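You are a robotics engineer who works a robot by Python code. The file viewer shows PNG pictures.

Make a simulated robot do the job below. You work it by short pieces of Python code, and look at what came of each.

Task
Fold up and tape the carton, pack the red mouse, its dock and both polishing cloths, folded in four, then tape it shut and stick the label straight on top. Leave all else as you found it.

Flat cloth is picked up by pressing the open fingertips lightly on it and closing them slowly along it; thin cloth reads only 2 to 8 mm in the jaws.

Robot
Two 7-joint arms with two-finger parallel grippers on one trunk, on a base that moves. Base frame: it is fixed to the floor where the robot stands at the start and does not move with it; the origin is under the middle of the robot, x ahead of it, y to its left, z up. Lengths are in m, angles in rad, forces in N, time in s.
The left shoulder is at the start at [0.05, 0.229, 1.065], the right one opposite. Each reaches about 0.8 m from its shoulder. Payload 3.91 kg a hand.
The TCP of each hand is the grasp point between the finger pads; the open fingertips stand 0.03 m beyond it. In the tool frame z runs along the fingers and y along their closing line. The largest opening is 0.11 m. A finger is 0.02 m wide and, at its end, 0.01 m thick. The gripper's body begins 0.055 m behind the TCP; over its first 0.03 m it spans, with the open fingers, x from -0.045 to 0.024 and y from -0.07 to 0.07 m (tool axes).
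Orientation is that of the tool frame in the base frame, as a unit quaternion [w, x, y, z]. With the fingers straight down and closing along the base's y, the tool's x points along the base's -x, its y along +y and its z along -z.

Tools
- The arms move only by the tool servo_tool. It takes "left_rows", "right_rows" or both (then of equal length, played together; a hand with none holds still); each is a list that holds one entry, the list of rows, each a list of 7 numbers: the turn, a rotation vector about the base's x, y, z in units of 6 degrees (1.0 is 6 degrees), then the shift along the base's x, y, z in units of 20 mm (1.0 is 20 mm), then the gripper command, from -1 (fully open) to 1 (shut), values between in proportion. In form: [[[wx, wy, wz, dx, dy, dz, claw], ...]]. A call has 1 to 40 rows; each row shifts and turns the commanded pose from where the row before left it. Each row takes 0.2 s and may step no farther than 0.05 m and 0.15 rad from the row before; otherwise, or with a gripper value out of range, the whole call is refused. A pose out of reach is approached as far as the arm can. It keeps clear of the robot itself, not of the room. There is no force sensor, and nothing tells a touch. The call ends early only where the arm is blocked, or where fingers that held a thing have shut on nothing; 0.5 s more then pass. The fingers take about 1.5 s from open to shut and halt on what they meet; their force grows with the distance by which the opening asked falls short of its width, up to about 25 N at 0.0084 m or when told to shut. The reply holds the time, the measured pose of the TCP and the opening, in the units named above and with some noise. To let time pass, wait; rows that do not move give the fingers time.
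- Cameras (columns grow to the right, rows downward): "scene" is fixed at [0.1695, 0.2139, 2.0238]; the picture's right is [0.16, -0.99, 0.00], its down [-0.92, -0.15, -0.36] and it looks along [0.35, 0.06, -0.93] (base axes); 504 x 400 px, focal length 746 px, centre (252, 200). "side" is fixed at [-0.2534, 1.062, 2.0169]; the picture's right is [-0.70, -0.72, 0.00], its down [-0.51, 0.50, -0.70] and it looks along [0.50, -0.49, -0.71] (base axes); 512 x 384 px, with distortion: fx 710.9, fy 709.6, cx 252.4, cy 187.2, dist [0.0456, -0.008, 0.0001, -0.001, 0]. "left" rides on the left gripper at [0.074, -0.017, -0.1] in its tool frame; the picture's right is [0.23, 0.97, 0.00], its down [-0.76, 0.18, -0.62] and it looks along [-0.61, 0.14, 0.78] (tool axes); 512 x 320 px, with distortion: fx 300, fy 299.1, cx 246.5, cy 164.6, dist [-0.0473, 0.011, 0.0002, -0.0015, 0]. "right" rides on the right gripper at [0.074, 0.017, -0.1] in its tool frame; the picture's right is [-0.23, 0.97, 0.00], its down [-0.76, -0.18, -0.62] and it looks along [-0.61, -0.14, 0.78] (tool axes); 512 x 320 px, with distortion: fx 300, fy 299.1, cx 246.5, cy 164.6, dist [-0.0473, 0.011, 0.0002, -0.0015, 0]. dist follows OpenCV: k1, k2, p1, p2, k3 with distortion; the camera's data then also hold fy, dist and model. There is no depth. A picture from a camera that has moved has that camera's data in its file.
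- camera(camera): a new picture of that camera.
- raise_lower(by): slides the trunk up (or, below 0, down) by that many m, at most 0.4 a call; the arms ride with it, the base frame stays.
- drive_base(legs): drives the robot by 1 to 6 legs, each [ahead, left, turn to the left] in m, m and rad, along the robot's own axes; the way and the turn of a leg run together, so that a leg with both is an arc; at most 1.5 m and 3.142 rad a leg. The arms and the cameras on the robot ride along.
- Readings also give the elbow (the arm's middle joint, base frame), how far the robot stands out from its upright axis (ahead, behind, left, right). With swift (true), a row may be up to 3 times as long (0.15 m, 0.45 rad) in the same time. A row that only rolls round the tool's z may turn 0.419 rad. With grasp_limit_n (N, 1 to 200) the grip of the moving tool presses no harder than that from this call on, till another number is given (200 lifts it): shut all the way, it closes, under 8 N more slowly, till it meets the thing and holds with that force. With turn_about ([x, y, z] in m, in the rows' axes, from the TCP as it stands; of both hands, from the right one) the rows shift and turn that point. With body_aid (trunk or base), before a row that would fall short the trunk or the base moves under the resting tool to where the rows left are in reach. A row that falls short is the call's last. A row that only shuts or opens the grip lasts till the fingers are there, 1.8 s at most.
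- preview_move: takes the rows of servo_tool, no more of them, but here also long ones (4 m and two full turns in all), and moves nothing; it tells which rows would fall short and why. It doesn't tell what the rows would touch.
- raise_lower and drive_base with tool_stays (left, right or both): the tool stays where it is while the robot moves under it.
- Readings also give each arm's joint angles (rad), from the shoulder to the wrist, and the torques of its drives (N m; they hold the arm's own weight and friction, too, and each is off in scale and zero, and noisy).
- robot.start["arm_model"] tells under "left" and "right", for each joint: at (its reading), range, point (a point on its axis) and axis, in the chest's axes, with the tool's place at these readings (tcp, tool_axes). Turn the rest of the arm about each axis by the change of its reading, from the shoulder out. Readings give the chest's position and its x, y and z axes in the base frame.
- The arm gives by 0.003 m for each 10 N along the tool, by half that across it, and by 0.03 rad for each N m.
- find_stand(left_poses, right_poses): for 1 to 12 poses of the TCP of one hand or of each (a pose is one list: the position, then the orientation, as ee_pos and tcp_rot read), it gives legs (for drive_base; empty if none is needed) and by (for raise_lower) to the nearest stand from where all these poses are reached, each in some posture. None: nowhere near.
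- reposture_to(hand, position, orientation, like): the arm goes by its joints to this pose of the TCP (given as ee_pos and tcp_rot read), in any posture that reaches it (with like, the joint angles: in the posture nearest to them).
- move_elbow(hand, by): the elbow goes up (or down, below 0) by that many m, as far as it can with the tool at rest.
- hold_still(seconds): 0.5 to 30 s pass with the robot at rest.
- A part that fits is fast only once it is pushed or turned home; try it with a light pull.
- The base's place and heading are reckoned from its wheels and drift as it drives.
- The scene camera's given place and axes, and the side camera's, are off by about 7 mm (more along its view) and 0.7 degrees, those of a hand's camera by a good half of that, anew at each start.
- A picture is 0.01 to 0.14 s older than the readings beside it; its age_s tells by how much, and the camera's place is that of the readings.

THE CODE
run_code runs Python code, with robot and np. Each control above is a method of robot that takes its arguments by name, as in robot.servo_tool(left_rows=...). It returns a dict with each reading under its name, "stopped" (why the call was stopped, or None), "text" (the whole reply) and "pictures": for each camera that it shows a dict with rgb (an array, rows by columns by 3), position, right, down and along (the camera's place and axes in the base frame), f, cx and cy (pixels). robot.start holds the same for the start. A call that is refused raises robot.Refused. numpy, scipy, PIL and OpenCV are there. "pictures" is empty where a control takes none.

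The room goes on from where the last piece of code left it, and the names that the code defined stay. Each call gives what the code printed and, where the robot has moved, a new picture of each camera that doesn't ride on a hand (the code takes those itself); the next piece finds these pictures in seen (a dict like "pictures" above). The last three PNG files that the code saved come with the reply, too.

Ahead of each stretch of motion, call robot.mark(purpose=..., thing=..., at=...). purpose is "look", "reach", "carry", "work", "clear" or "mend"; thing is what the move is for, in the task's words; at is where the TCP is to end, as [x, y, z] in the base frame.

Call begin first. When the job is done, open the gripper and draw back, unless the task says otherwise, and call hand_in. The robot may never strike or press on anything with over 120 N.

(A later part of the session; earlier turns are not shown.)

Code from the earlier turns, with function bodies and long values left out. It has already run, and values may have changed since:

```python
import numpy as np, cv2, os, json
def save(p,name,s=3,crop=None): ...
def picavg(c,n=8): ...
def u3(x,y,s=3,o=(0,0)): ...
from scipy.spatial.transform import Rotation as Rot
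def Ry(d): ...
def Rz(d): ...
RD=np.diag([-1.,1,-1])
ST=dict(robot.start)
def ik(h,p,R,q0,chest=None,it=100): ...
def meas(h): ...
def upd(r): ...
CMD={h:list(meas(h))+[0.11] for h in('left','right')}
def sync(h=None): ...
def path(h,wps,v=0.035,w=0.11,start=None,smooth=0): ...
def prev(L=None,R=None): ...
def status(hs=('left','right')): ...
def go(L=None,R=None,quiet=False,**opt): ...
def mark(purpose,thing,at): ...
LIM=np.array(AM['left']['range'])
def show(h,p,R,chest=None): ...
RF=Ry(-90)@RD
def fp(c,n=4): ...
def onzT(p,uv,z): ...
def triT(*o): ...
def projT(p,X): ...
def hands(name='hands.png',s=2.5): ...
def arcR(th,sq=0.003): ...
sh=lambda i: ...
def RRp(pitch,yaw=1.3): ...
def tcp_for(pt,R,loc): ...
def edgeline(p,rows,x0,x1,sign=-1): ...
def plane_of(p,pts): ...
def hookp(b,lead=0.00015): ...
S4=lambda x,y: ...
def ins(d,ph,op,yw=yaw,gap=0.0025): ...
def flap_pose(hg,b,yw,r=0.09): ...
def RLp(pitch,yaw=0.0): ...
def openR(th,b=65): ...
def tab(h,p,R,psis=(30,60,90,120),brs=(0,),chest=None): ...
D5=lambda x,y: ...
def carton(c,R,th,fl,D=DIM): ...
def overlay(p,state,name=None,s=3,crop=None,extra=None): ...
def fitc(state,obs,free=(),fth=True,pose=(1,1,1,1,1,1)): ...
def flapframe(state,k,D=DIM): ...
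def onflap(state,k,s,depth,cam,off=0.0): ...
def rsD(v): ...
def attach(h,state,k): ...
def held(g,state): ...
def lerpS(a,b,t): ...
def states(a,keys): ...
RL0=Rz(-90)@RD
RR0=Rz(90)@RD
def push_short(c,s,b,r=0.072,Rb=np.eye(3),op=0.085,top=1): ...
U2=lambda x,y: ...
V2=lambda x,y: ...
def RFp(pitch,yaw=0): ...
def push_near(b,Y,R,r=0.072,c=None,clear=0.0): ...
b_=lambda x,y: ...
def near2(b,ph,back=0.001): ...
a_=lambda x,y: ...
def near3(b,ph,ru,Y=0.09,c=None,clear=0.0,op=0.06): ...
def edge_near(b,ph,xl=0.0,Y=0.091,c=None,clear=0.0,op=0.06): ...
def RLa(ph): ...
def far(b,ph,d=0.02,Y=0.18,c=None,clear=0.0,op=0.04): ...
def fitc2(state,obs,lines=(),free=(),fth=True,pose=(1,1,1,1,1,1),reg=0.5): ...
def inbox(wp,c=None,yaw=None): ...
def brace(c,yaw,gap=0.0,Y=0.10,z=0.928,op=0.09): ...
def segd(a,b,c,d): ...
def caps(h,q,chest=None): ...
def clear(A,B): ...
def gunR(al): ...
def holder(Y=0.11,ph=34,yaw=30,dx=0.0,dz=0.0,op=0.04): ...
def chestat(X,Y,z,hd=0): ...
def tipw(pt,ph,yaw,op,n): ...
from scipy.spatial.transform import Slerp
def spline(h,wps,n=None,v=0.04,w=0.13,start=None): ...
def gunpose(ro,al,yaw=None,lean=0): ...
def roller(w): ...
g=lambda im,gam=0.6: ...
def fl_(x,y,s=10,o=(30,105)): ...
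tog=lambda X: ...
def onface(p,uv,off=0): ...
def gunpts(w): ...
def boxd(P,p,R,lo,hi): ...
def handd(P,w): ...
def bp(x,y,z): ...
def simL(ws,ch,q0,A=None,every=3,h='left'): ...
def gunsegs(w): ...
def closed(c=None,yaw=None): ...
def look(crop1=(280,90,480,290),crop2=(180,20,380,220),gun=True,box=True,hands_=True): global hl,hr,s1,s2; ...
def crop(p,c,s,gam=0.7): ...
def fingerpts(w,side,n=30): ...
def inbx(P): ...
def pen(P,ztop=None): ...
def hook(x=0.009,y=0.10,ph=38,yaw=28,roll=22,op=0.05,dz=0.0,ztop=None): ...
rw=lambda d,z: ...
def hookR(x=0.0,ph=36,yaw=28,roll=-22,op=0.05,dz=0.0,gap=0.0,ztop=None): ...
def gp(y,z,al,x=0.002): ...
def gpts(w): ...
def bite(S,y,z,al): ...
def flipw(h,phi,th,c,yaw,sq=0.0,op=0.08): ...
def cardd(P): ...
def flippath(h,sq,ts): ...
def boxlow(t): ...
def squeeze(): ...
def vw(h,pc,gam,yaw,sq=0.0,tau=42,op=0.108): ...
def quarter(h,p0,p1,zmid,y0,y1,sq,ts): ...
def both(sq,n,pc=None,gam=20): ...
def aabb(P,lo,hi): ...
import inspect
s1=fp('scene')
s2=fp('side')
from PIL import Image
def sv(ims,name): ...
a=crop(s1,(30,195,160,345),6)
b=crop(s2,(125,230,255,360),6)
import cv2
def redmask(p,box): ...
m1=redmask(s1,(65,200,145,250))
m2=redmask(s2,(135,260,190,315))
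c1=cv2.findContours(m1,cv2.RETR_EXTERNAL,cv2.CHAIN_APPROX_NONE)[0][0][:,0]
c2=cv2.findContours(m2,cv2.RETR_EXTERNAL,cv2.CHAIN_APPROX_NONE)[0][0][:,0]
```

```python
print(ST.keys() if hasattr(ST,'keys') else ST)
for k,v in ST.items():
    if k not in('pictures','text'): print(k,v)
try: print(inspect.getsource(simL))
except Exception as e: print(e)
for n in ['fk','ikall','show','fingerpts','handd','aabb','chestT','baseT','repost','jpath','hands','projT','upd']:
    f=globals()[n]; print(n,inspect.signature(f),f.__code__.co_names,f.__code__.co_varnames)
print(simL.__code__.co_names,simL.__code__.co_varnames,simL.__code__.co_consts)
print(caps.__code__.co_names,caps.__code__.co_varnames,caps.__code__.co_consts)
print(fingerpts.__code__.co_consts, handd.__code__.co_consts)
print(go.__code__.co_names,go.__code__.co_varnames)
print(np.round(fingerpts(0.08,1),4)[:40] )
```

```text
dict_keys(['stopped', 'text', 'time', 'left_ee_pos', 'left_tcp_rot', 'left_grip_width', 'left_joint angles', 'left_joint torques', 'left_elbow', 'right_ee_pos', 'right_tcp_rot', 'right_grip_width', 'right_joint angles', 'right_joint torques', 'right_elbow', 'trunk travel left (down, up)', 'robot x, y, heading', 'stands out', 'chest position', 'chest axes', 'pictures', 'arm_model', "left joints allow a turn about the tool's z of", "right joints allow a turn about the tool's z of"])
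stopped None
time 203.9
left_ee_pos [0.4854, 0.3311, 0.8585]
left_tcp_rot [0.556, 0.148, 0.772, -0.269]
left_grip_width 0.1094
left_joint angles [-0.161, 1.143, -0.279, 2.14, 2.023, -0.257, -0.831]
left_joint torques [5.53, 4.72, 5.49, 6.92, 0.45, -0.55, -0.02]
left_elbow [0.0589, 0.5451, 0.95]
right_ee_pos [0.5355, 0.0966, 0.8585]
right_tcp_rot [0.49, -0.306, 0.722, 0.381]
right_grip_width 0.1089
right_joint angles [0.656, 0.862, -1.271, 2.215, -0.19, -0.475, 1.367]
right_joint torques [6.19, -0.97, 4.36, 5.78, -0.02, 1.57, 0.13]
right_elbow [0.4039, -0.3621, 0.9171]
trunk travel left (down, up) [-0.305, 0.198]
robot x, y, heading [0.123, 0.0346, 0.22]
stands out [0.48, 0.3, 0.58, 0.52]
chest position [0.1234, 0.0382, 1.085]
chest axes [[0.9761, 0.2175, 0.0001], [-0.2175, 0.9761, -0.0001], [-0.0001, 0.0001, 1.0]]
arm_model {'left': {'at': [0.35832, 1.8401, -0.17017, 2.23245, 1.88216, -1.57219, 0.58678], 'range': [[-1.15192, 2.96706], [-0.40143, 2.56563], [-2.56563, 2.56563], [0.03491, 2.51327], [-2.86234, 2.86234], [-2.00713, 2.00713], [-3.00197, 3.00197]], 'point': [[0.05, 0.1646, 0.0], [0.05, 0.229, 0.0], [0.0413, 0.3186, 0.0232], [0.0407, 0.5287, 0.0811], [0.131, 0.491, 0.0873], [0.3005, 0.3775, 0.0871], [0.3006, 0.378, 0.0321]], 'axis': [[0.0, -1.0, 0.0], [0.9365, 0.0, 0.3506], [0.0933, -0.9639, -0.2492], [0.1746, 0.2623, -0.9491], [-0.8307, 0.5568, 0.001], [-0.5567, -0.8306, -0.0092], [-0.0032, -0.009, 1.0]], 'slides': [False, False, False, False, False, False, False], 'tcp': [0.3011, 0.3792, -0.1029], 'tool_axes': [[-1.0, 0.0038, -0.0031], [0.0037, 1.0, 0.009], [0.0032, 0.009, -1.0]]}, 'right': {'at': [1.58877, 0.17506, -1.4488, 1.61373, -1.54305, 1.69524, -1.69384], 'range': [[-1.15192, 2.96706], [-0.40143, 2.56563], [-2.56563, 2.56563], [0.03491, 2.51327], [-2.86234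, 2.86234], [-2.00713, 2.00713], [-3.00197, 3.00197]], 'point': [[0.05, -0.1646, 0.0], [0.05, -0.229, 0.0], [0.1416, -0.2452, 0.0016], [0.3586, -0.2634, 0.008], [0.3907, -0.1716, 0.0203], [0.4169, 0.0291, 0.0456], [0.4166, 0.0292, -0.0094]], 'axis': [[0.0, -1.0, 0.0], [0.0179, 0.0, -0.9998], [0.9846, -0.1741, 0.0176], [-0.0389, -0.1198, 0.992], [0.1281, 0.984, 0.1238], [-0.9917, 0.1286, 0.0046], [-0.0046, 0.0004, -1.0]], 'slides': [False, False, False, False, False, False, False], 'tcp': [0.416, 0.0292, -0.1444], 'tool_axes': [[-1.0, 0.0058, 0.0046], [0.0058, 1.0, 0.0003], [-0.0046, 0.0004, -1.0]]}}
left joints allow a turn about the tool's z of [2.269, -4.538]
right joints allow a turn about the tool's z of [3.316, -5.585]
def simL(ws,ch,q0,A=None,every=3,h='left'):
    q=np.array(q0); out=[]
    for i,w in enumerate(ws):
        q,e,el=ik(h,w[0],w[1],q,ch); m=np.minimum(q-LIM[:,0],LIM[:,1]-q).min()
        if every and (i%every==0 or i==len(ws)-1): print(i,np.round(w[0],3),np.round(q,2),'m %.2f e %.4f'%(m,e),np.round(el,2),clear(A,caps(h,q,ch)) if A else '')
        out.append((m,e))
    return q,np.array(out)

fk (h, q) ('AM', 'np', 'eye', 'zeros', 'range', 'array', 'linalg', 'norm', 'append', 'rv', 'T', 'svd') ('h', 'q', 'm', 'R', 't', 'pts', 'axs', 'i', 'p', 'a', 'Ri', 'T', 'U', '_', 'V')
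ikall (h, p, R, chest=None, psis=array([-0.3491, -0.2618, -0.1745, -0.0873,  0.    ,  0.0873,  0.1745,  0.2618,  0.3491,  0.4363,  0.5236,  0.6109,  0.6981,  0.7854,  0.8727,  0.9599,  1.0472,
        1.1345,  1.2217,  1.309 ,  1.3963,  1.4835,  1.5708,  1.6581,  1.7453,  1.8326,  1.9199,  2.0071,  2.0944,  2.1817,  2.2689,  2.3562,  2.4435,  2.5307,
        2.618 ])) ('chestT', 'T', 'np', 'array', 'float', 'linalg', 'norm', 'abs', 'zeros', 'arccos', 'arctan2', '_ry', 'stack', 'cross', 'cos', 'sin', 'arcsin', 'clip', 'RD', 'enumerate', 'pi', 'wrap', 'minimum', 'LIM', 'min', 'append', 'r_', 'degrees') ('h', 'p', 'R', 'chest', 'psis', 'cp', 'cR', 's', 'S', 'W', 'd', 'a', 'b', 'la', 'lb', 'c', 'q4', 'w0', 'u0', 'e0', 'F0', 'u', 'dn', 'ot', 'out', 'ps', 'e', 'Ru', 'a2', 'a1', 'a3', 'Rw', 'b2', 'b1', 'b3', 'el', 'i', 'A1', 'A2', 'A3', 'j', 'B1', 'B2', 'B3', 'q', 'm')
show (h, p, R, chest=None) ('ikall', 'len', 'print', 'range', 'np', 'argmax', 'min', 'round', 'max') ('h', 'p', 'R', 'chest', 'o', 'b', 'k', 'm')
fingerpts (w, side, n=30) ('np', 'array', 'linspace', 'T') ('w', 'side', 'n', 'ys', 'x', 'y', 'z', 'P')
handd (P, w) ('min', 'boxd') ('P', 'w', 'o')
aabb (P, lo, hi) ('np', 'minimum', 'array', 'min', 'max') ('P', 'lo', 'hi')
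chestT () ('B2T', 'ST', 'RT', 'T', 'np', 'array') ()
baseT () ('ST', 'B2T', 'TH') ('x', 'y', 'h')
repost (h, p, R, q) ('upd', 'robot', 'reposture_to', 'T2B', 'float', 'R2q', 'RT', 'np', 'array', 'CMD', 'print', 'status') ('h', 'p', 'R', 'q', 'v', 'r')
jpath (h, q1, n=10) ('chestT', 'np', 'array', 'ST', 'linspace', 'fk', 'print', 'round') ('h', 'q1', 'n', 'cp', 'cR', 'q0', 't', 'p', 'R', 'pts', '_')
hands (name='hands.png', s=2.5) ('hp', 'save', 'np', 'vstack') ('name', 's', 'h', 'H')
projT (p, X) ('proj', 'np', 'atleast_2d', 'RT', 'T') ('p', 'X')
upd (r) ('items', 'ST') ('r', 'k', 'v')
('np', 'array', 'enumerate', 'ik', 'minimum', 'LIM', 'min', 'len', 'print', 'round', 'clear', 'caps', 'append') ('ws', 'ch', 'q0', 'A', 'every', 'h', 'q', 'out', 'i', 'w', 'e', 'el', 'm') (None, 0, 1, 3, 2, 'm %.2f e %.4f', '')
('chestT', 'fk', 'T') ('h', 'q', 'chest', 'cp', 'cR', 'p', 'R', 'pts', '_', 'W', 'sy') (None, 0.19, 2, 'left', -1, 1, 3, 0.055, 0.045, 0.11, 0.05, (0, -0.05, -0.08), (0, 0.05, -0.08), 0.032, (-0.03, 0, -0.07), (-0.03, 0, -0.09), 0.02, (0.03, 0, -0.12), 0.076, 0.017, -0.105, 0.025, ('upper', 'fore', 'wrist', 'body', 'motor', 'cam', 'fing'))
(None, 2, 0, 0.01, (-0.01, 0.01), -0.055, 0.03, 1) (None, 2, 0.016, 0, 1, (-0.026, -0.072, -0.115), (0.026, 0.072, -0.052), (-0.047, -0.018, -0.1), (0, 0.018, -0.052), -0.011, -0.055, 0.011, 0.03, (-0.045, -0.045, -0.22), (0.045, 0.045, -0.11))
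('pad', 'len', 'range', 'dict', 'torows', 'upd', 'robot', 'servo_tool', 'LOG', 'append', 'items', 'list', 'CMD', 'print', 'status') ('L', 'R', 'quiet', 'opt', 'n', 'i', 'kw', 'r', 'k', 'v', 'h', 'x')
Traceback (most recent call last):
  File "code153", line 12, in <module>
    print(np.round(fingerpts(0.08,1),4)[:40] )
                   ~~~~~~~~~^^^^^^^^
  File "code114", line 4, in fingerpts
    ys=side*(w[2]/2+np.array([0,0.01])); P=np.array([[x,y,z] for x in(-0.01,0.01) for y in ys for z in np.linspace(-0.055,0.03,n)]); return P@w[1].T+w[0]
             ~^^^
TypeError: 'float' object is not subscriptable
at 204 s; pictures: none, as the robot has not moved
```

```python
def boxsurf(lo,hi,st=0.008):
    ax=[np.linspace(l,h_,max(2,int(np.ceil((h_-l)/st))+1)) for l,h_ in zip(lo,hi)]
    G=np.stack(np.meshgrid(*ax,indexing='ij'),-1).reshape(-1,3)
    return G[(np.isclose(G,lo)|np.isclose(G,hi)).any(1)]
def sph(c,r,n=60):
    i=np.arange(n)+.5; z=1-2*i/n; a=np.pi*(1+5**.5)*i; s=np.sqrt(1-z*z)
    return np.array(c)+r*np.c_[s*np.cos(a),s*np.sin(a),z]
_aa=np.linspace(0,2*np.pi,20,endpoint=False)
HB={'body':boxsurf([-0.026,-0.07,-0.115],[0.026,0.07,-0.055]),'motor':boxsurf([-0.045,-0.02,-0.1],[0,0.02,-0.055]),
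    'wrist':np.array([[0.045*np.cos(a),0.045*np.sin(a),z] for a in _aa for z in np.linspace(-0.23,-0.115,10)])}
def handcloud(h,w):
    p,R,o=w[:3]; sy=-1 if h=='left' else 1
    F=np.array([[x,s*(o/2+t),z] for x in(-0.01,0,0.01) for s in(1,-1) for z in np.linspace(-0.055,0.03,15) for t in(0,0.01+0.007*(0.03-z)/0.085)])
    D=dict(HB); D['fing']=F; D['cam']=np.vstack([sph([0.076,0.017*sy,-0.105],0.021),sph([0.05,0.01*sy,-0.12],0.015,20)])
    return {k:v@R.T+p for k,v in D.items()}
def obd(P,ob):
    c,R,hs=ob; Q=np.abs((P-c)@R)-hs
    return np.linalg.norm(np.maximum(Q,0),axis=1)+np.minimum(Q.max(1),0)
def OB(lo,hi): lo=np.array(lo,float);hi=np.array(hi,float); return ((lo+hi)/2,np.eye(3),(hi-lo)/2)
def walls(c,yaw,top=0.956):
    R=Rz(yaw); o={}; zc=(top+0.76)/2; hz=(top-0.76)/2
    for k,(x,y,hx,hy) in {'near':(-0.0908,0,0.002,0.132),'far':(0.0908,0,0.002,0.132),'lft':(0,0.1307,0.092,0.002),'rgt':(0,-0.1307,0.092,0.002)}.items():
        o[k]=(np.array([c[0],c[1],zc])+R@[x,y,0],R,np.array([hx,hy,hz]))
    return o
_d=np.array([0.985-0.838,0,1.025-0.76]); _l=np.linalg.norm(_d); _d/=_l
ENV={'disp':OB([0.458,0.388,0.76],[0.602,0.512,0.836]),'case':OB([0.3,0.54,0.6],[1.0,1.0,0.885]),'table':OB([0.458,-0.58,0.72],[1.05,0.53,0.76]),
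     'card':(np.array([0.9115,0.1285,0.8925]),np.stack([np.cross([0,1.,0],_d),[0,1.,0],_d],1),np.array([0.003,0.212,_l/2])),
     'gun':OB([0.76,0.40,0.76],[1.03,0.52,0.84]),'green':OB([0.4,-1.4,0.7],[1.05,-0.59,0.785])}
def envclear(h,w,env,q=None,ch=None):
    H=handcloud(h,w); out={}
    C=caps(h,q,ch) if q is not None else {}
    for k,ob in env.items():
        b=min((obd(P,ob).min(),n) for n,P in H.items())
        for n in('fore','upper'):
            if n in C: b=min(b,(obd(np.linspace(C[n][0],C[n][1],30),ob).min()-C[n][2],n))
        out[k]=b
    return out
def check(h,ws,env,ch=None,q0=None,lim=0.025,verbose=False):
    q=np.array(q0 if q0 is not None else ST[h+'_joint angles']); worst={}; mm=9; ee=0; Q=[]
    for i,w in enumerate(ws):
        q,e,el=ik(h,w[0],w[1],q,ch); Q.append(q); m=np.minimum(q-LIM[:,0],LIM[:,1]-q).min(); mm=min(mm,m); ee=max(ee,e)
        for k,v in envclear(h,w,env,q,ch).items():
            if k not in worst or v[0]<worst[k][0]: worst[k]=(round(float(v[0]),4),v[1],i)
        if verbose: print(i,np.round(w[0],3),np.round(q,2),'m %.2f e %.4f'%(m,e),np.round(el,2))
    print(h,len(ws),'rows; margin %.2f err %.4f'%(mm,ee),'end q',np.round(q,2),'elb',np.round(el,2),{k:v for k,v in worst.items() if v[0]<lim})
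    return Q
cB=np.array([0.631,0.101,0.8145]); yawB=-1.7
def bxy(x,y,z): return np.r_[(cB+Rz(yawB)@[x,y,0])[:2],z]
E1=dict(ENV,**walls(cB,yawB))
RM=Rz(-1.5)@RL0; RDK=Rz(-10)@Ry(-18)@RD
print(RDK)
pM=np.array([0.667,0.421,0.7955]); pD=np.array([0.773,-0.408,0.7955])
for zc in (1.085,1.15,1.2):
    ch=chestat(0.128,0.008,zc); print('chest',zc)
    show('left',pM,RM,ch); show('left',bxy(-0.011,-0.063,0.802),Rz(yawB)@RL0,ch)
    show('right',pD,RDK,ch); show('right',bxy(0.046,-0.047,0.802),Rz(yawB)@Ry(-18)@RD,ch)
print(envclear('left',(pM,RM,0.082),E1))
print(envclear('left',(bxy(-0.011,-0.063,0.802),Rz(yawB)@RL0,0.08),E1))
print(envclear('right',(bxy(0.046,-0.047,0.802),Rz(yawB)@Ry(-18)@RD,0.085),E1))
```

```text
[[-0.9366  0.1736  0.3043]
 [ 0.1651  0.9848 -0.0537]
 [-0.309   0.     -0.9511]]
chest 1.085
  left br 0 psi -20.0 125.0 best 95.0 [ 1.48  0.92 -1.75  1.16  1.62 -1.31 -1.35] m 0.70 elb [0.38 0.47 1.06]
  left br 1 psi 15.0 125.0 best 95.0 [ 1.48  0.92 -1.75  1.16 -1.52  1.31  1.79] m 0.70 elb [0.38 0.47 1.06]
  left br 0 psi 45.0 150.0 best 105.0 [ 1.51  0.26 -1.79  1.4   1.55 -1.33 -0.45] m 0.66 elb [0.48 0.3  1.06]
  left br 1 psi 45.0 150.0 best 80.0 [ 1.23  0.26 -1.37  1.4  -1.92  1.61  2.64] m 0.36 elb [0.47 0.3  0.99]
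  right br 0 psi -20.0 135.0 best 70.0 [ 1.21  0.69 -1.17  0.82  1.17 -1.2   0.28] m 0.78 elb [ 0.42 -0.4   1.  ]
  right br 1 psi 45.0 135.0 best 95.0 [ 1.43  0.71 -1.72  0.82 -1.58  1.02 -2.83] m 0.18 elb [ 0.42 -0.41  1.05]
  right br 0 psi 15.0 150.0 best 90.0 [ 1.32  0.03 -1.54  1.19  1.04 -1.38  1.23] m 0.44 elb [ 0.48 -0.21  1.01]
  right br 1 psi 40.0 150.0 best 90.0 [ 1.32  0.03 -1.54  1.19 -2.1   1.38 -1.92] m 0.44 elb [ 0.48 -0.21  1.01]
chest 1.15
  left br 0 psi -20.0 130.0 best 95.0 [ 1.3   0.86 -1.68  1.05  1.57 -1.21 -1.39] m 0.79 elb [0.39 0.46 1.09]
  left br 1 psi 15.0 130.0 best 95.0 [ 1.3   0.86 -1.68  1.05 -1.57  1.21  1.75] m 0.79 elb [0.39 0.46 1.09]
  left br 0 psi -5.0 150.0 best 95.0 [ 1.29  0.24 -1.67  1.31  1.35 -1.34 -0.49] m 0.64 elb [0.47 0.29 1.06]
  left br 1 psi 25.0 150.0 best 75.0 [ 1.08  0.23 -1.34  1.31 -2.06  1.54  2.58] m 0.42 elb [0.45 0.29 1.01]
  right br 0 psi -20.0 135.0 best -15.0 [ 0.95  0.21  0.35  0.64 -0.1  -1.29 -0.21] m 0.61 elb [ 0.43 -0.29  0.99]
  right br 1 psi 60.0 125.0 best 95.0 [ 1.29  0.62 -1.67  0.64 -1.58  0.93 -2.91] m 0.09 elb [ 0.43 -0.38  1.07]
  right br 0 psi 10.0 150.0 best 90.0 [ 1.23 -0.   -1.6   1.08  0.98 -1.26  1.21] m 0.40 elb [ 0.47 -0.2   1.04]
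  right br 1 psi 45.0 150.0 best 90.0 [ 1.23 -0.   -1.6   1.08 -2.16  1.26 -1.93] m 0.40 elb [ 0.47 -0.2   1.04]
chest 1.2
  left br 0 psi -20.0 135.0 best 95.0 [ 1.19  0.78 -1.63  0.92  1.55 -1.14 -1.45] m 0.87 elb [0.39 0.44 1.11]
  left br 1 psi 15.0 135.0 best 95.0 [ 1.19  0.78 -1.63  0.92 -1.59  1.14  1.69] m 0.87 elb [0.39 0.44 1.11]
  left br 0 psi -5.0 145.0 best 85.0 [ 1.11  0.2  -1.54  1.2   1.17 -1.35 -0.56] m 0.60 elb [0.45 0.28 1.06]
  left br 1 psi 30.0 145.0 best 70.0 [ 0.97  0.18 -1.3   1.2  -2.18  1.49  2.51] m 0.50 elb [0.43 0.27 1.03]
  right br 0 psi -20.0 140.0 best -20.0 [ 1.02  0.23  0.42  0.33 -0.18 -1.05 -0.21] m 0.30 elb [ 0.44 -0.3   1.06]
  right br 0 psi 10.0 150.0 best 85.0 [ 1.11 -0.05 -1.57  0.94  0.88 -1.19  1.16] m 0.35 elb [ 0.45 -0.19  1.06]
  right br 1 psi 45.0 150.0 best 85.0 [ 1.11 -0.05 -1.57  0.94 -2.26  1.19 -1.98] m 0.35 elb [ 0.45 -0.19  1.06]
{'disp': (np.float64(0.008107959614441813), 'fing'), 'case': (np.float64(0.02492915939436581), 'cam'), 'table': (np.float64(0.005499999999999949), 'fing'), 'card': (np.float64(0.13641966763569574), 'fing'), 'gun': (np.float64(0.024687586446738467), 'body'), 'green': (np.float64(0.9677111258368946), 'motor'), 'near': (np.float64(0.16889429177720539), 'body'), 'far': (np.float64(0.15003999390401532), 'motor'), 'lft': (np.float64(0.14315760115236179), 'motor'), 'rgt': (np.float64(0.4045576011523619), 'motor')}
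{'disp': (np.float64(0.26163189017867133), 'cam'), 'case': (np.float64(0.405163241993448), 'cam'), 'table': (np.float64(0.01200000000000001), 'fing'), 'card': (np.float64(0.167293525267414), 'fing'), 'gun': (np.float64(0.31207974397674204), 'cam'), 'green': (np.float64(0.5872113388999116), 'motor'), 'near': (np.float64(0.0077999999999999025), 'body'), 'far': (np.float64(0.029799999999999868), 'body'), 'lft': (np.float64(0.09514692395340069), 'cam'), 'rgt': (np.float64(0.02070000000000001), 'motor')}
{'disp': (np.float64(0.2665088742787443), 'body'), 'case': (np.float64(0.41574439624273457), 'body'), 'table': (np.float64(0.010378134567396002), 'fing'), 'card': (np.float64(0.14027630313157918), 'fing'), 'gun': (np.float64(0.28832250487745265), 'body'), 'green': (np.float64(0.5771862250124272), 'body'), 'near': (np.float64(0.009454197154698458), 'cam'), 'far': (np.float64(0.016998391457340237), 'motor'), 'lft': (np.float64(0.1057), 'body'), 'rgt': (np.float64(0.01169999999999999), 'body')}
at 204 s; pictures: none, as the robot has not moved
```

```python
def mid(Ra,Rb,t): return Slerp([0,1],Rot.from_matrix([Ra,Rb]))(t).as_matrix()
pl,Rl,_=CMD['left']; pr,Rr,_=CMD['right']
L=path('left',[(pl+[-0.002,0.012,0.002],None,None,1)])
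R=path('right',[(pr+[-0.002,-0.012,0.002],None,None,1)])
L+=spline('left',[(pl+[-0.035,0.04,0.025],None,None),([0.535,0.325,0.93],mid(Rl,RM,0.4),0.10),([0.62,0.40,0.925],mid(Rl,RM,0.85),0.088),(pM+[0,0,0.085],RM,0.082)],n=16,start=L[-1])
R+=spline('right',[(pr+[-0.035,-0.04,0.02],None,None),([0.56,-0.18,0.90],mid(Rr,RDK,0.35),0.10),([0.69,-0.34,0.89],mid(Rr,RDK,0.8),0.095),(pD+[-0.012,0.002,0.06],RDK,0.092)],n=16,start=R[-1])
print(len(L),len(R))
QL=check('left',L[1:],E1,lim=0.04); QR=check('right',R[1:],E1,lim=0.04)
for i in range(5): print(i,{k:round(v[0],3) for k,v in envclear('left',L[i],walls(cB,yawB)).items() if k in('near','lft')},{k:round(v[0],3) for k,v in envclear('right',R[i],walls(cB,yawB)).items() if k in('near','rgt')})
prev(L,R)
```

```text
17 17
left 16 rows; margin 0.04 err 0.0000 end q [-1.11  2.35  0.67  1.23  2.1  -1.19 -1.42] elb [0.39 0.45 1.17] {'disp': (0.02, 'fing', 15), 'near': (0.0331, 'fing', 0), 'lft': (0.0263, 'fing', 0)}
right 16 rows; margin 0.08 err 0.0001 end q [ 1.41  0.82 -1.43  1.    1.35 -1.23  0.37] elb [ 0.4  -0.43  1.05] {'near': (0.0259, 'fing', 2), 'rgt': (0.0265, 'fing', 2)}
0 {'near': np.float64(0.014), 'lft': np.float64(0.007)} {'near': np.float64(0.01), 'rgt': np.float64(0.011)}
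1 {'near': np.float64(0.033), 'lft': np.float64(0.026)} {'near': np.float64(0.037), 'rgt': np.float64(0.029)}
2 {'near': np.float64(0.045), 'lft': np.float64(0.041)} {'near': np.float64(0.038), 'rgt': np.float64(0.042)}
3 {'near': np.float64(0.05), 'lft': np.float64(0.051)} {'near': np.float64(0.026), 'rgt': np.float64(0.027)}
4 {'near': np.float64(0.049), 'lft': np.float64(0.05)} {'near': np.float64(0.029), 'rgt': np.float64(0.029)}
every row is in reach
at 204 s; pictures: scene, side
```

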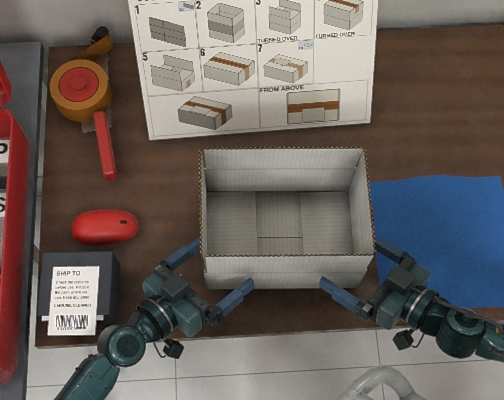

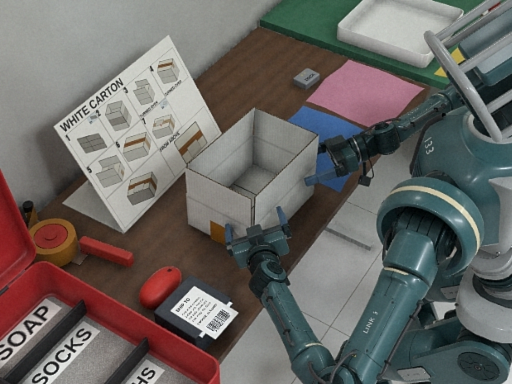

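```python
QL=check('left',L,E1,lim=0.04,verbose=True)
L=path('left',[(pl+[-0.002,0.012,0.002],None,None,1)])
L+=spline('left',[(pl+[-0.02,0.045,0.012],mid(Rl,RM,0.06),None),([0.575,0.33,0.895],mid(Rl,RM,0.3),0.10),([0.645,0.39,0.90],mid(Rl,RM,0.7),0.088),(pM+[0,0,0.085],RM,0.082)],n=16,start=L[-1])
QL=check('left',L,E1,lim=0.04,verbose=True)
for i in range(len(L)): print(i,{k:(round(float(v[0]),3),v[1]) for k,v in envclear('left',L[i],E1).items() if v[0]<0.04})
```

```text
0 [0.541 0.228 0.861] [-0.23  1.11 -0.19  2.13  2.08 -0.32 -0.9 ] m 0.38 e 0.0000 [0.16 0.52 0.94]
1 [0.513 0.248 0.878] [-0.54  1.13  0.13  2.21  2.2  -0.37 -1.  ] m 0.30 e 0.0000 [0.13 0.52 0.96]
2 [0.509 0.264 0.89 ] [-0.65  1.18  0.3   2.22  2.22 -0.44 -0.98] m 0.30 e 0.0000 [0.12 0.53 0.98]
3 [0.511 0.277 0.901] [-0.72  1.26  0.44  2.2   2.21 -0.52 -0.93] m 0.32 e 0.0000 [0.13 0.54 1.01]
4 [0.515 0.289 0.912] [-0.76  1.32  0.55  2.17  2.18 -0.63 -0.88] m 0.35 e 0.0000 [0.14 0.54 1.03]
5 [0.52  0.3   0.921] [-0.76  1.38  0.62  2.13  2.16 -0.73 -0.85] m 0.39 e 0.0000 [0.16 0.55 1.04]
6 [0.527 0.311 0.927] [-0.75  1.45  0.65  2.08  2.15 -0.83 -0.85] m 0.40 e 0.0000 [0.17 0.55 1.06]
7 [0.533 0.322 0.93 ] [-0.74  1.52  0.67  2.02  2.14 -0.91 -0.88] m 0.41 e 0.0000 [0.19 0.55 1.07]
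8 [0.541 0.334 0.93 ] [-0.74  1.6   0.67  1.96  2.14 -0.97 -0.92] m 0.42 e 0.0000 [0.2  0.55 1.09]
9 [0.55  0.346 0.93 ] [-0.74  1.68  0.66  1.89  2.15 -1.02 -0.97] m 0.41 e 0.0000 [0.22 0.55 1.11]
10 [0.562 0.357 0.929] [-0.76  1.78  0.66  1.82  2.16 -1.07 -1.03] m 0.39 e 0.0000 [0.24 0.54 1.13]
11 [0.576 0.369 0.929] [-0.79  1.87  0.66  1.74  2.16 -1.11 -1.09] m 0.36 e 0.0000 [0.26 0.53 1.15]
12 [0.59  0.38  0.928] [-0.82  1.97  0.66  1.65  2.16 -1.14 -1.15] m 0.33 e 0.0000 [0.28 0.52 1.16]
13 [0.606 0.391 0.926] [-0.86  2.06  0.67  1.56  2.15 -1.18 -1.21] m 0.29 e 0.0000 [0.31 0.51 1.17]
14 [0.623 0.402 0.924] [-0.91  2.15  0.67  1.47  2.13 -1.21 -1.28] m 0.24 e 0.0000 [0.33 0.49 1.18]
15 [0.644 0.412 0.907] [-0.99  2.25  0.67  1.36  2.12 -1.21 -1.35] m 0.16 e 0.0000 [0.36 0.48 1.18]
16 [0.667 0.421 0.88 ] [-1.11  2.35  0.67  1.23  2.1  -1.19 -1.42] m 0.04 e 0.0000 [0.39 0.45 1.17]
left 17 rows; margin 0.04 err 0.0000 end q [-1.11  2.35  0.67  1.23  2.1  -1.19 -1.42] elb [0.39 0.45 1.17] {'disp': (0.02, 'fing', 16), 'near': (0.0142, 'fing', 0), 'lft': (0.0066, 'fing', 0)}
0 [0.541 0.228 0.861] [-0.23  1.11 -0.19  2.13  2.08 -0.32 -0.9 ] m 0.38 e 0.0000 [0.16 0.52 0.94]
1 [0.524 0.255 0.869] [-0.44  1.18  0.06  2.15  2.18 -0.42 -0.98] m 0.36 e 0.0001 [0.14 0.53 0.97]
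2 [0.527 0.278 0.877] [-0.49  1.25  0.17  2.11  2.2  -0.52 -0.98] m 0.40 e 0.0000 [0.15 0.54 0.99]
3 [0.541 0.298 0.885] [-0.4   1.34  0.15  2.04  2.23 -0.62 -0.98] m 0.48 e 0.0001 [0.17 0.54 1.01]
4 [0.559 0.315 0.891] [-0.11  1.42 -0.1   1.94  2.25 -0.71 -1.  ] m 0.57 e 0.0000 [0.19 0.55 1.03]
5 [0.575 0.33  0.895] [ 0.19  1.36 -0.29  1.85  2.12 -0.88 -0.94] m 0.66 e 0.0001 [0.21 0.54 1.02]
6 [0.588 0.342 0.896] [ 0.36  1.29 -0.36  1.77  2.   -1.05 -0.91] m 0.74 e 0.0001 [0.23 0.54 1.  ]
7 [0.6   0.353 0.898] [ 0.51  1.22 -0.42  1.69  1.89 -1.21 -0.91] m 0.80 e 0.0000 [0.25 0.53 0.99]
8 [0.613 0.363 0.899] [ 0.64  1.16 -0.48  1.61  1.8  -1.34 -0.94] m 0.66 e 0.0000 [0.27 0.52 0.99]
9 [0.625 0.372 0.899] [ 0.76  1.1  -0.54  1.53  1.71 -1.46 -0.98] m 0.55 e 0.0000 [0.29 0.51 0.99]
10 [0.635 0.38  0.9  ] [ 0.85  1.05 -0.59  1.46  1.63 -1.55 -1.03] m 0.46 e 0.0000 [0.31 0.5  0.99]
11 [0.643 0.388 0.9  ] [ 0.94  1.   -0.64  1.4   1.55 -1.63 -1.08] m 0.38 e 0.0000 [0.33 0.5  0.99]
12 [0.65  0.395 0.899] [ 1.    0.97 -0.69  1.35  1.48 -1.69 -1.14] m 0.32 e 0.0000 [0.34 0.49 1.  ]
13 [0.655 0.403 0.897] [ 1.06  0.94 -0.74  1.3   1.4  -1.73 -1.21] m 0.27 e 0.0000 [0.35 0.48 1.  ]
14 [0.66  0.409 0.892] [ 1.1   0.91 -0.79  1.27  1.33 -1.77 -1.27] m 0.24 e 0.0000 [0.36 0.48 1.01]
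15 [0.664 0.415 0.887] [ 1.13  0.88 -0.84  1.24  1.26 -1.79 -1.33] m 0.22 e 0.0000 [0.37 0.47 1.01]
16 [0.667 0.421 0.88 ] [ 1.15  0.86 -0.89  1.22  1.19 -1.8  -1.38] m 0.21 e 0.0000 [0.38 0.47 1.01]
left 17 rows; margin 0.21 err 0.0001 end q [ 1.15  0.86 -0.89  1.22  1.19 -1.8  -1.38] elb [0.38 0.47 1.01] {'disp': (0.01, 'cam', 3), 'near': (0.0142, 'fing', 0), 'lft': (0.0066, 'fing', 0)}
0 {'disp': (0.029, 'body'), 'near': (0.014, 'fing'), 'lft': (0.007, 'fing')}
1 {'disp': (0.024, 'body'), 'near': (0.034, 'fing'), 'lft': (0.032, 'fing')}
2 {'disp': (0.022, 'cam'), 'near': (0.034, 'fing'), 'lft': (0.037, 'fing')}
3 {'disp': (0.01, 'cam'), 'near': (0.023, 'fing'), 'lft': (0.024, 'fing')}
4 {'disp': (0.025, 'cam'), 'near': (0.024, 'fing'), 'lft': (0.024, 'fing')}
5 {'disp': (0.038, 'cam'), 'near': (0.036, 'fing'), 'lft': (0.036, 'fing')}
6 {}
7 {}
8 {}
9 {}
10 {}
11 {'disp': (0.034, 'fing')}
12 {'disp': (0.03, 'fing')}
13 {'disp': (0.027, 'fing')}
14 {'disp': (0.024, 'fing')}
15 {'disp': (0.022, 'fing')}
16 {'disp': (0.02, 'fing')}
at 204 s; pictures: none, as the robot has not moved
```

```python
L0=path('left',[(pl+[-0.002,0.012,0.0],None,None,1),(pl+[-0.02,0.035,0.004],None,None,1)])
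R0=path('right',[(pr+[-0.002,-0.012,0.0],None,None,1),(pr+[-0.02,-0.035,0.004],None,None,1)])
QL=check('left',L0,E1); QR=check('right',R0,E1)
dz=0.07; ch=chestat(0.128,0.008,1.085+dz)
sl=(L0[-1][0]+[0,0,dz],Rl,0.108); sr=(R0[-1][0]+[0,0,dz],Rr,0.108)
L=spline('left',[([0.57,0.33,0.925],mid(Rl,RM,0.3),0.10),([0.64,0.395,0.91],mid(Rl,RM,0.75),0.088),(pM+[0,0,0.085],RM,0.082)],n=14,start=sl)
R=spline('right',[([0.565,-0.18,0.92],mid(Rr,RDK,0.35),0.10),([0.69,-0.34,0.895],mid(Rr,RDK,0.8),0.095),(pD+[-0.012,0.002,0.06],RDK,0.092)],n=14,start=sr)
print(len(L),len(R))
QL2=check('left',L,E1,ch,QL[-1],lim=0.04,verbose=True); QR2=check('right',R,E1,ch,QR[-1],lim=0.04)
```

```text
left 2 rows; margin 0.37 err 0.0000 end q [-0.44  1.09  0.04  2.15  2.19 -0.4  -1.02] elb [0.13 0.52 0.95] {'disp': (0.0118, 'body', 1), 'near': (0.0142, 'fing', 0), 'lft': (0.0066, 'fing', 0)}
right 2 rows; margin 0.22 err 0.0000 end q [ 0.59  1.   -1.22  2.29 -0.23 -0.39  1.41] elb [ 0.29 -0.47  0.94] {'near': (0.0101, 'fing', 0), 'rgt': (0.0105, 'fing', 0)}
14 14
0 [0.535 0.272 0.931] [-0.42  1.17  0.08  2.07  2.2  -0.51 -1.03] m 0.44 e 0.0000 [0.15 0.52 1.04]
1 [0.546 0.293 0.929] [-0.33  1.24  0.04  1.99  2.2  -0.61 -1.03] m 0.52 e 0.0001 [0.16 0.53 1.05]
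2 [0.557 0.311 0.927] [-0.18  1.3  -0.06  1.91  2.18 -0.71 -1.04] m 0.60 e 0.0002 [0.18 0.53 1.07]
3 [0.568 0.327 0.925] [ 0.01  1.31 -0.2   1.83  2.11 -0.83 -1.02] m 0.68 e 0.0001 [0.2  0.54 1.07]
4 [0.579 0.34  0.923] [ 0.2   1.27 -0.31  1.76  2.   -0.98 -1.  ] m 0.76 e 0.0000 [0.22 0.53 1.06]
5 [0.591 0.352 0.922] [ 0.36  1.22 -0.39  1.68  1.89 -1.12 -1.  ] m 0.83 e 0.0000 [0.24 0.53 1.05]
6 [0.603 0.363 0.92 ] [ 0.5   1.16 -0.46  1.61  1.79 -1.25 -1.02] m 0.75 e 0.0000 [0.26 0.52 1.05]
7 [0.614 0.373 0.918] [ 0.62  1.11 -0.52  1.54  1.69 -1.37 -1.05] m 0.64 e 0.0000 [0.28 0.51 1.05]
8 [0.625 0.382 0.915] [ 0.72  1.06 -0.58  1.46  1.59 -1.46 -1.1 ] m 0.54 e 0.0000 [0.3  0.5  1.04]
9 [0.635 0.391 0.912] [ 0.81  1.01 -0.64  1.4   1.5  -1.54 -1.16] m 0.47 e 0.0000 [0.32 0.49 1.05]
10 [0.644 0.399 0.908] [ 0.88  0.97 -0.7   1.34  1.41 -1.6  -1.22] m 0.41 e 0.0000 [0.33 0.48 1.05]
11 [0.653 0.407 0.9  ] [ 0.94  0.92 -0.76  1.28  1.32 -1.64 -1.29] m 0.37 e 0.0000 [0.35 0.48 1.05]
12 [0.66  0.414 0.891] [ 0.98  0.88 -0.82  1.23  1.23 -1.65 -1.35] m 0.35 e 0.0000 [0.36 0.47 1.05]
13 [0.667 0.421 0.88 ] [ 1.02  0.85 -0.88  1.18  1.14 -1.66 -1.41] m 0.35 e 0.0000 [0.37 0.46 1.05]
left 14 rows; margin 0.35 err 0.0002 end q [ 1.02  0.85 -0.88  1.18  1.14 -1.66 -1.41] elb [0.37 0.46 1.05] {'disp': (0.02, 'fing', 13), 'near': (0.0171, 'fing', 1), 'lft': (0.0179, 'fing', 1)}
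right 14 rows; margin 0.19 err 0.0001 end q [ 1.34  0.76 -1.55  0.91  1.41 -1.06  0.37] elb [ 0.41 -0.42  1.1 ] {'near': (0.0147, 'fing', 0), 'rgt': (0.0157, 'fing', 0)}
at 204 s; pictures: none, as the robot has not moved
```

```python
L0=path('left',[(pl+[-0.002,0.012,0.0],None,None,1),(pl+[-0.014,0.026,0.006],None,None,1)])
R0=path('right',[(pr+[-0.002,-0.012,0.0],None,None,1),(pr+[-0.02,-0.033,0.006],None,None,1)])
mark('clear','carton',L0[-1][0]+[0,0,0.07])
go(L0,R0)
upd(robot.raise_lower(by=0.07)); sync(); status()
L=spline('left',[([0.562,0.332,0.927],mid(Rl,RM,0.3),0.10),([0.638,0.397,0.91],mid(Rl,RM,0.75),0.088),(pM+[0,0,0.085],RM,0.082)],n=14)
R=spline('right',[([0.555,-0.18,0.92],mid(Rr,RDK,0.35),0.10),([0.69,-0.34,0.895],mid(Rr,RDK,0.8),0.095),(pD+[-0.012,0.002,0.06],RDK,0.092)],n=14)
n=max(len(L),len(R))
check('left',L,E1); check('right',R,E1)
mark('reach','red mouse and its dock',pM)
go(L,R)
H=hands('b.png',2)
s1=fp('scene'); s2=fp('side')
```

```text
t 205.2 chest z 1.0854
left p [0.5294 0.2428 0.8641] err mm [-0.1  1.2 -0.5] deg 0.4 w 0.1084 q [-0.372, 1.105, -0.024, 2.149, 2.136, -0.379, -0.955] elb [0.14 0.52 0.95]
right p [ 0.5236 -0.0488  0.8632] err mm [ 0.1 -0.2 -1.4] deg 0.3 w 0.1082 q [0.606, 0.997, -1.246, 2.293, -0.237, -0.407, 1.428] elb [ 0.29 -0.47  0.94]
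left p [0.5299 0.243  0.9331] err mm [0. 0. 0.] deg 0.0 w 0.1084 q [-0.368, 1.107, -0.035, 2.143, 2.149, -0.375, -0.97] elb [0.14 0.52 1.02]
right p [ 0.5236 -0.0487  0.9329] err mm [0. 0. 0.] deg 0.0 w 0.1082 q [0.604, 0.995, -1.246, 2.292, -0.244, -0.403, 1.431] elb [ 0.29 -0.47  1.01]
left 14 rows; margin 0.34 err 0.0001 end q [ 1.01  0.83 -0.87  1.18  1.13 -1.67 -1.4 ] elb [0.37 0.46 1.05] {'disp': (0.02, 'fing', 13), 'near': (0.0192, 'fing', 1), 'lft': (0.02, 'fing', 1)}
right 14 rows; margin 0.17 err 0.0001 end q [ 1.33  0.77 -1.53  0.91  1.4  -1.06  0.36] elb [ 0.41 -0.42  1.1 ] {'near': (0.0171, 'fing', 0), 'rgt': (0.0181, 'fing', 0)}
t 210.1 chest z 1.1541
left p [0.6667 0.4211 0.8813] err mm [-0.3  0.1  0.8] deg 0.4 w 0.0812 q [1.007, 0.831, -0.852, 1.189, 1.121, -1.677, -1.41] elb [0.37 0.46 1.05]
right p [ 0.7615 -0.4066  0.856 ] err mm [ 0.5 -0.6  0.5] deg 0.2 w 0.0911 q [1.299, 0.773, -1.461, 0.913, 1.358, -1.089, 0.349] elb [ 0.41 -0.42  1.09]
at 210 s; pictures: scene, side, b.png
```

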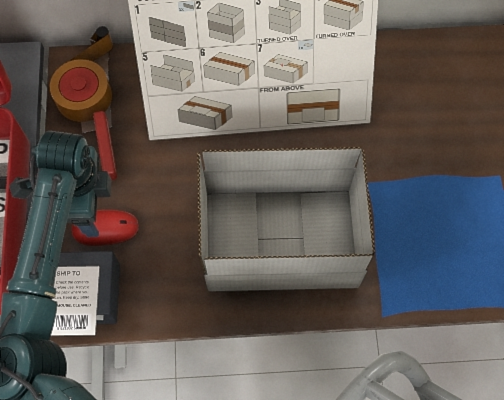

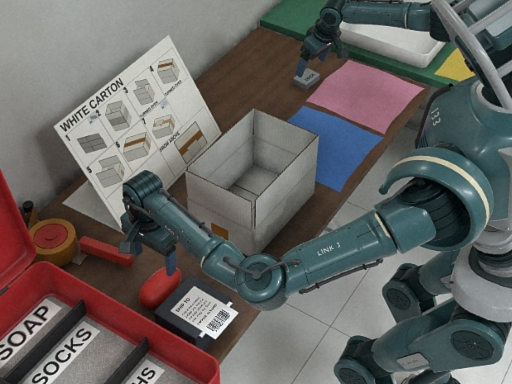

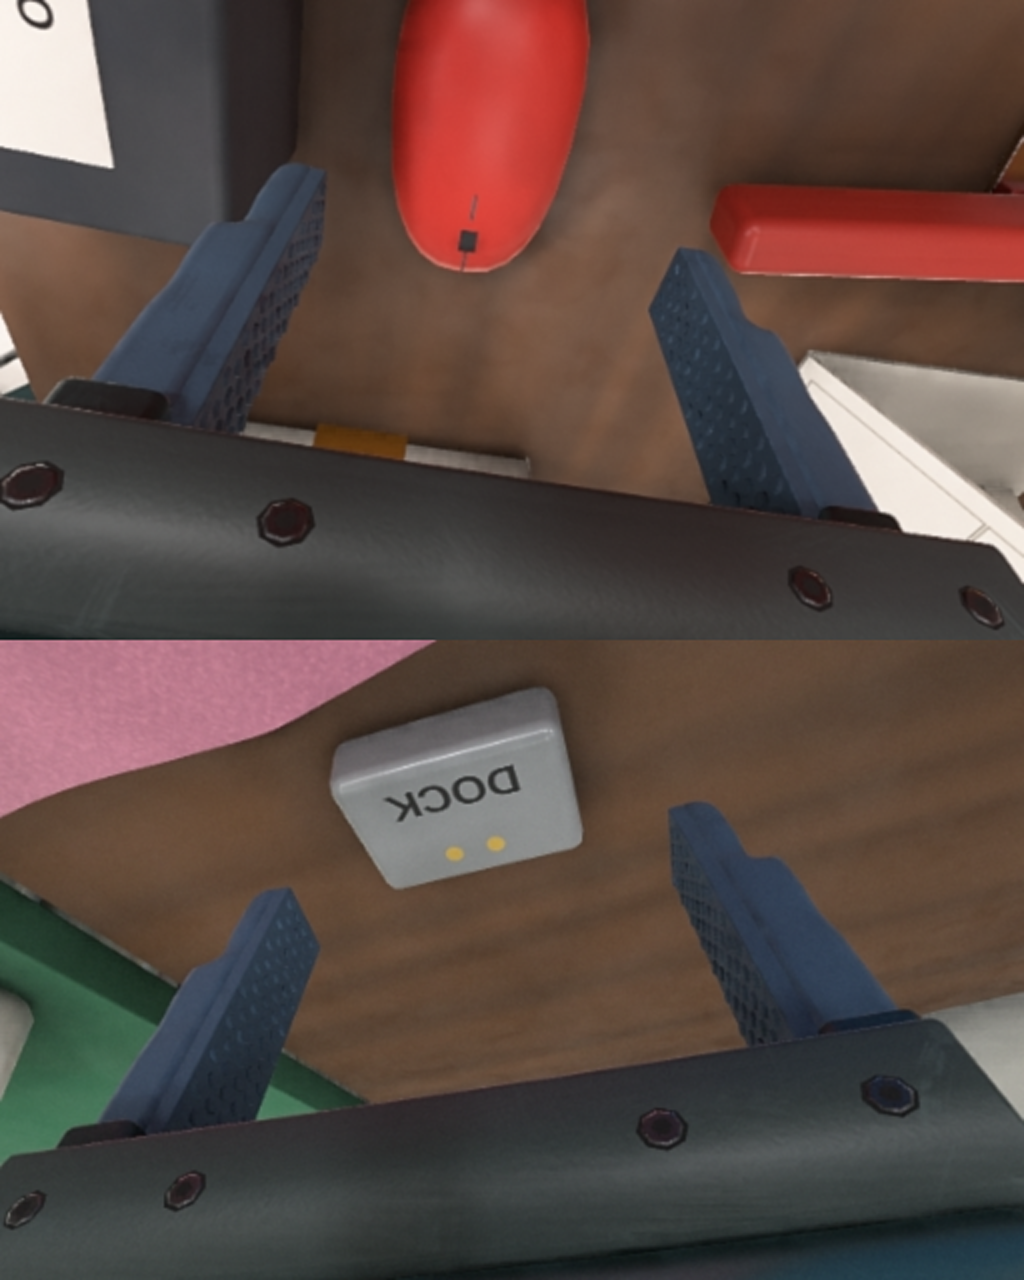

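```python
hl,hr=H['left'],H['right']
uu=lambda x,y:np.array([(x+.5)/2-.5,(y+.5)/2-.5])
for z in(0.772,0.78):
    print('mouse',z,[np.round(onzT(hl,uu(*u),z),4)[:2] for u in [(403,10),(393,100),(396,190),(588,20),(583,100),(562,185),(463,272)]])
print('wheel',onzT(hl,uu(467,241),0.791))
print('disp edge',[np.round(onzT(hl,uu(*u),0.834),4) for u in[(220,10),(222,220)]])
for z in(0.778,0.783):
    D=np.array([onzT(hr,uu(x,y-640),z) for x,y in [(332,790),(558,728),(583,843),(394,890)]]); print('dock',z,np.round(D,4),D.mean(0))
    print(np.degrees(np.arctan2(*(D[1]-D[0])[[0,1]])),np.degrees(np.arctan2(*(D[2]-D[3])[[0,1]])),np.linalg.norm(D[1]-D[0]),np.linalg.norm(D[2]-D[1]))
print('bottom',[np.round(onzT(hr,uu(x,y-640),0.76),4) for x,y in[(336,745),(550,684)]])
print('fingers',projT(hl,meas('left')[0]+meas('left')[1]@[0.01,0.0406,0.03])*2,projT(hl,meas('left')[0]+meas('left')[1]@[0.01,-0.0406,0.03])*2)
print('fingers',projT(hr,meas('right')[0]+meas('right')[1]@[0.01,0.0455,0.03])*2+[0,640],projT(hr,meas('right')[0]+meas('right')[1]@[0.01,-0.0455,0.03])*2+[0,640])
save(s1,'a.png',5,(185,135,390,305)); save(s2,'b.png',5,(170,95,340,265))
```

```text
mouse 0.772 [array([0.63 , 0.451]), array([0.6296, 0.423 ]), array([0.6338, 0.3906]), array([0.6863, 0.4595]), array([0.6916, 0.4355]), array([0.6927, 0.4046]), array([0.6637, 0.3602])]
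mouse 0.78 [array([0.6309, 0.4526]), array([0.6305, 0.4257]), array([0.6345, 0.3946]), array([0.6849, 0.4608]), array([0.69  , 0.4378]), array([0.6911, 0.408 ]), array([0.6632, 0.3654])]
wheel [0.6619 0.3856 0.791 ]
disp edge [array([0.5982, 0.4562, 0.834 ]), array([0.5948, 0.404 , 0.834 ])]
dock 0.778 [[ 0.7632 -0.4497  0.778 ]
 [ 0.7718 -0.3808  0.778 ]
 [ 0.8187 -0.386   0.778 ]
 [ 0.811  -0.4556  0.778 ]] [ 0.7912 -0.418   0.778 ]
7.061764863342395 6.286829653604044 0.06948719864209764 0.04724574193537449
dock 0.783 [[ 0.76   -0.447   0.783 ]
 [ 0.7682 -0.3804  0.783 ]
 [ 0.8136 -0.3855  0.783 ]
 [ 0.8062 -0.4528  0.783 ]] [ 0.787  -0.4164  0.783 ]
7.061764863342449 6.286829653604104 0.06714926144669475 0.045656131481166304
bottom [array([ 0.7606, -0.4482,  0.76  ]), array([ 0.7692, -0.3799,  0.76  ])]
fingers [[677.5814 243.2977]] [[330.2188 168.037 ]]
fingers [[661.2315 809.0316]] [[287.5579 886.8753]]
at 210 s; pictures: a.png, b.png
```

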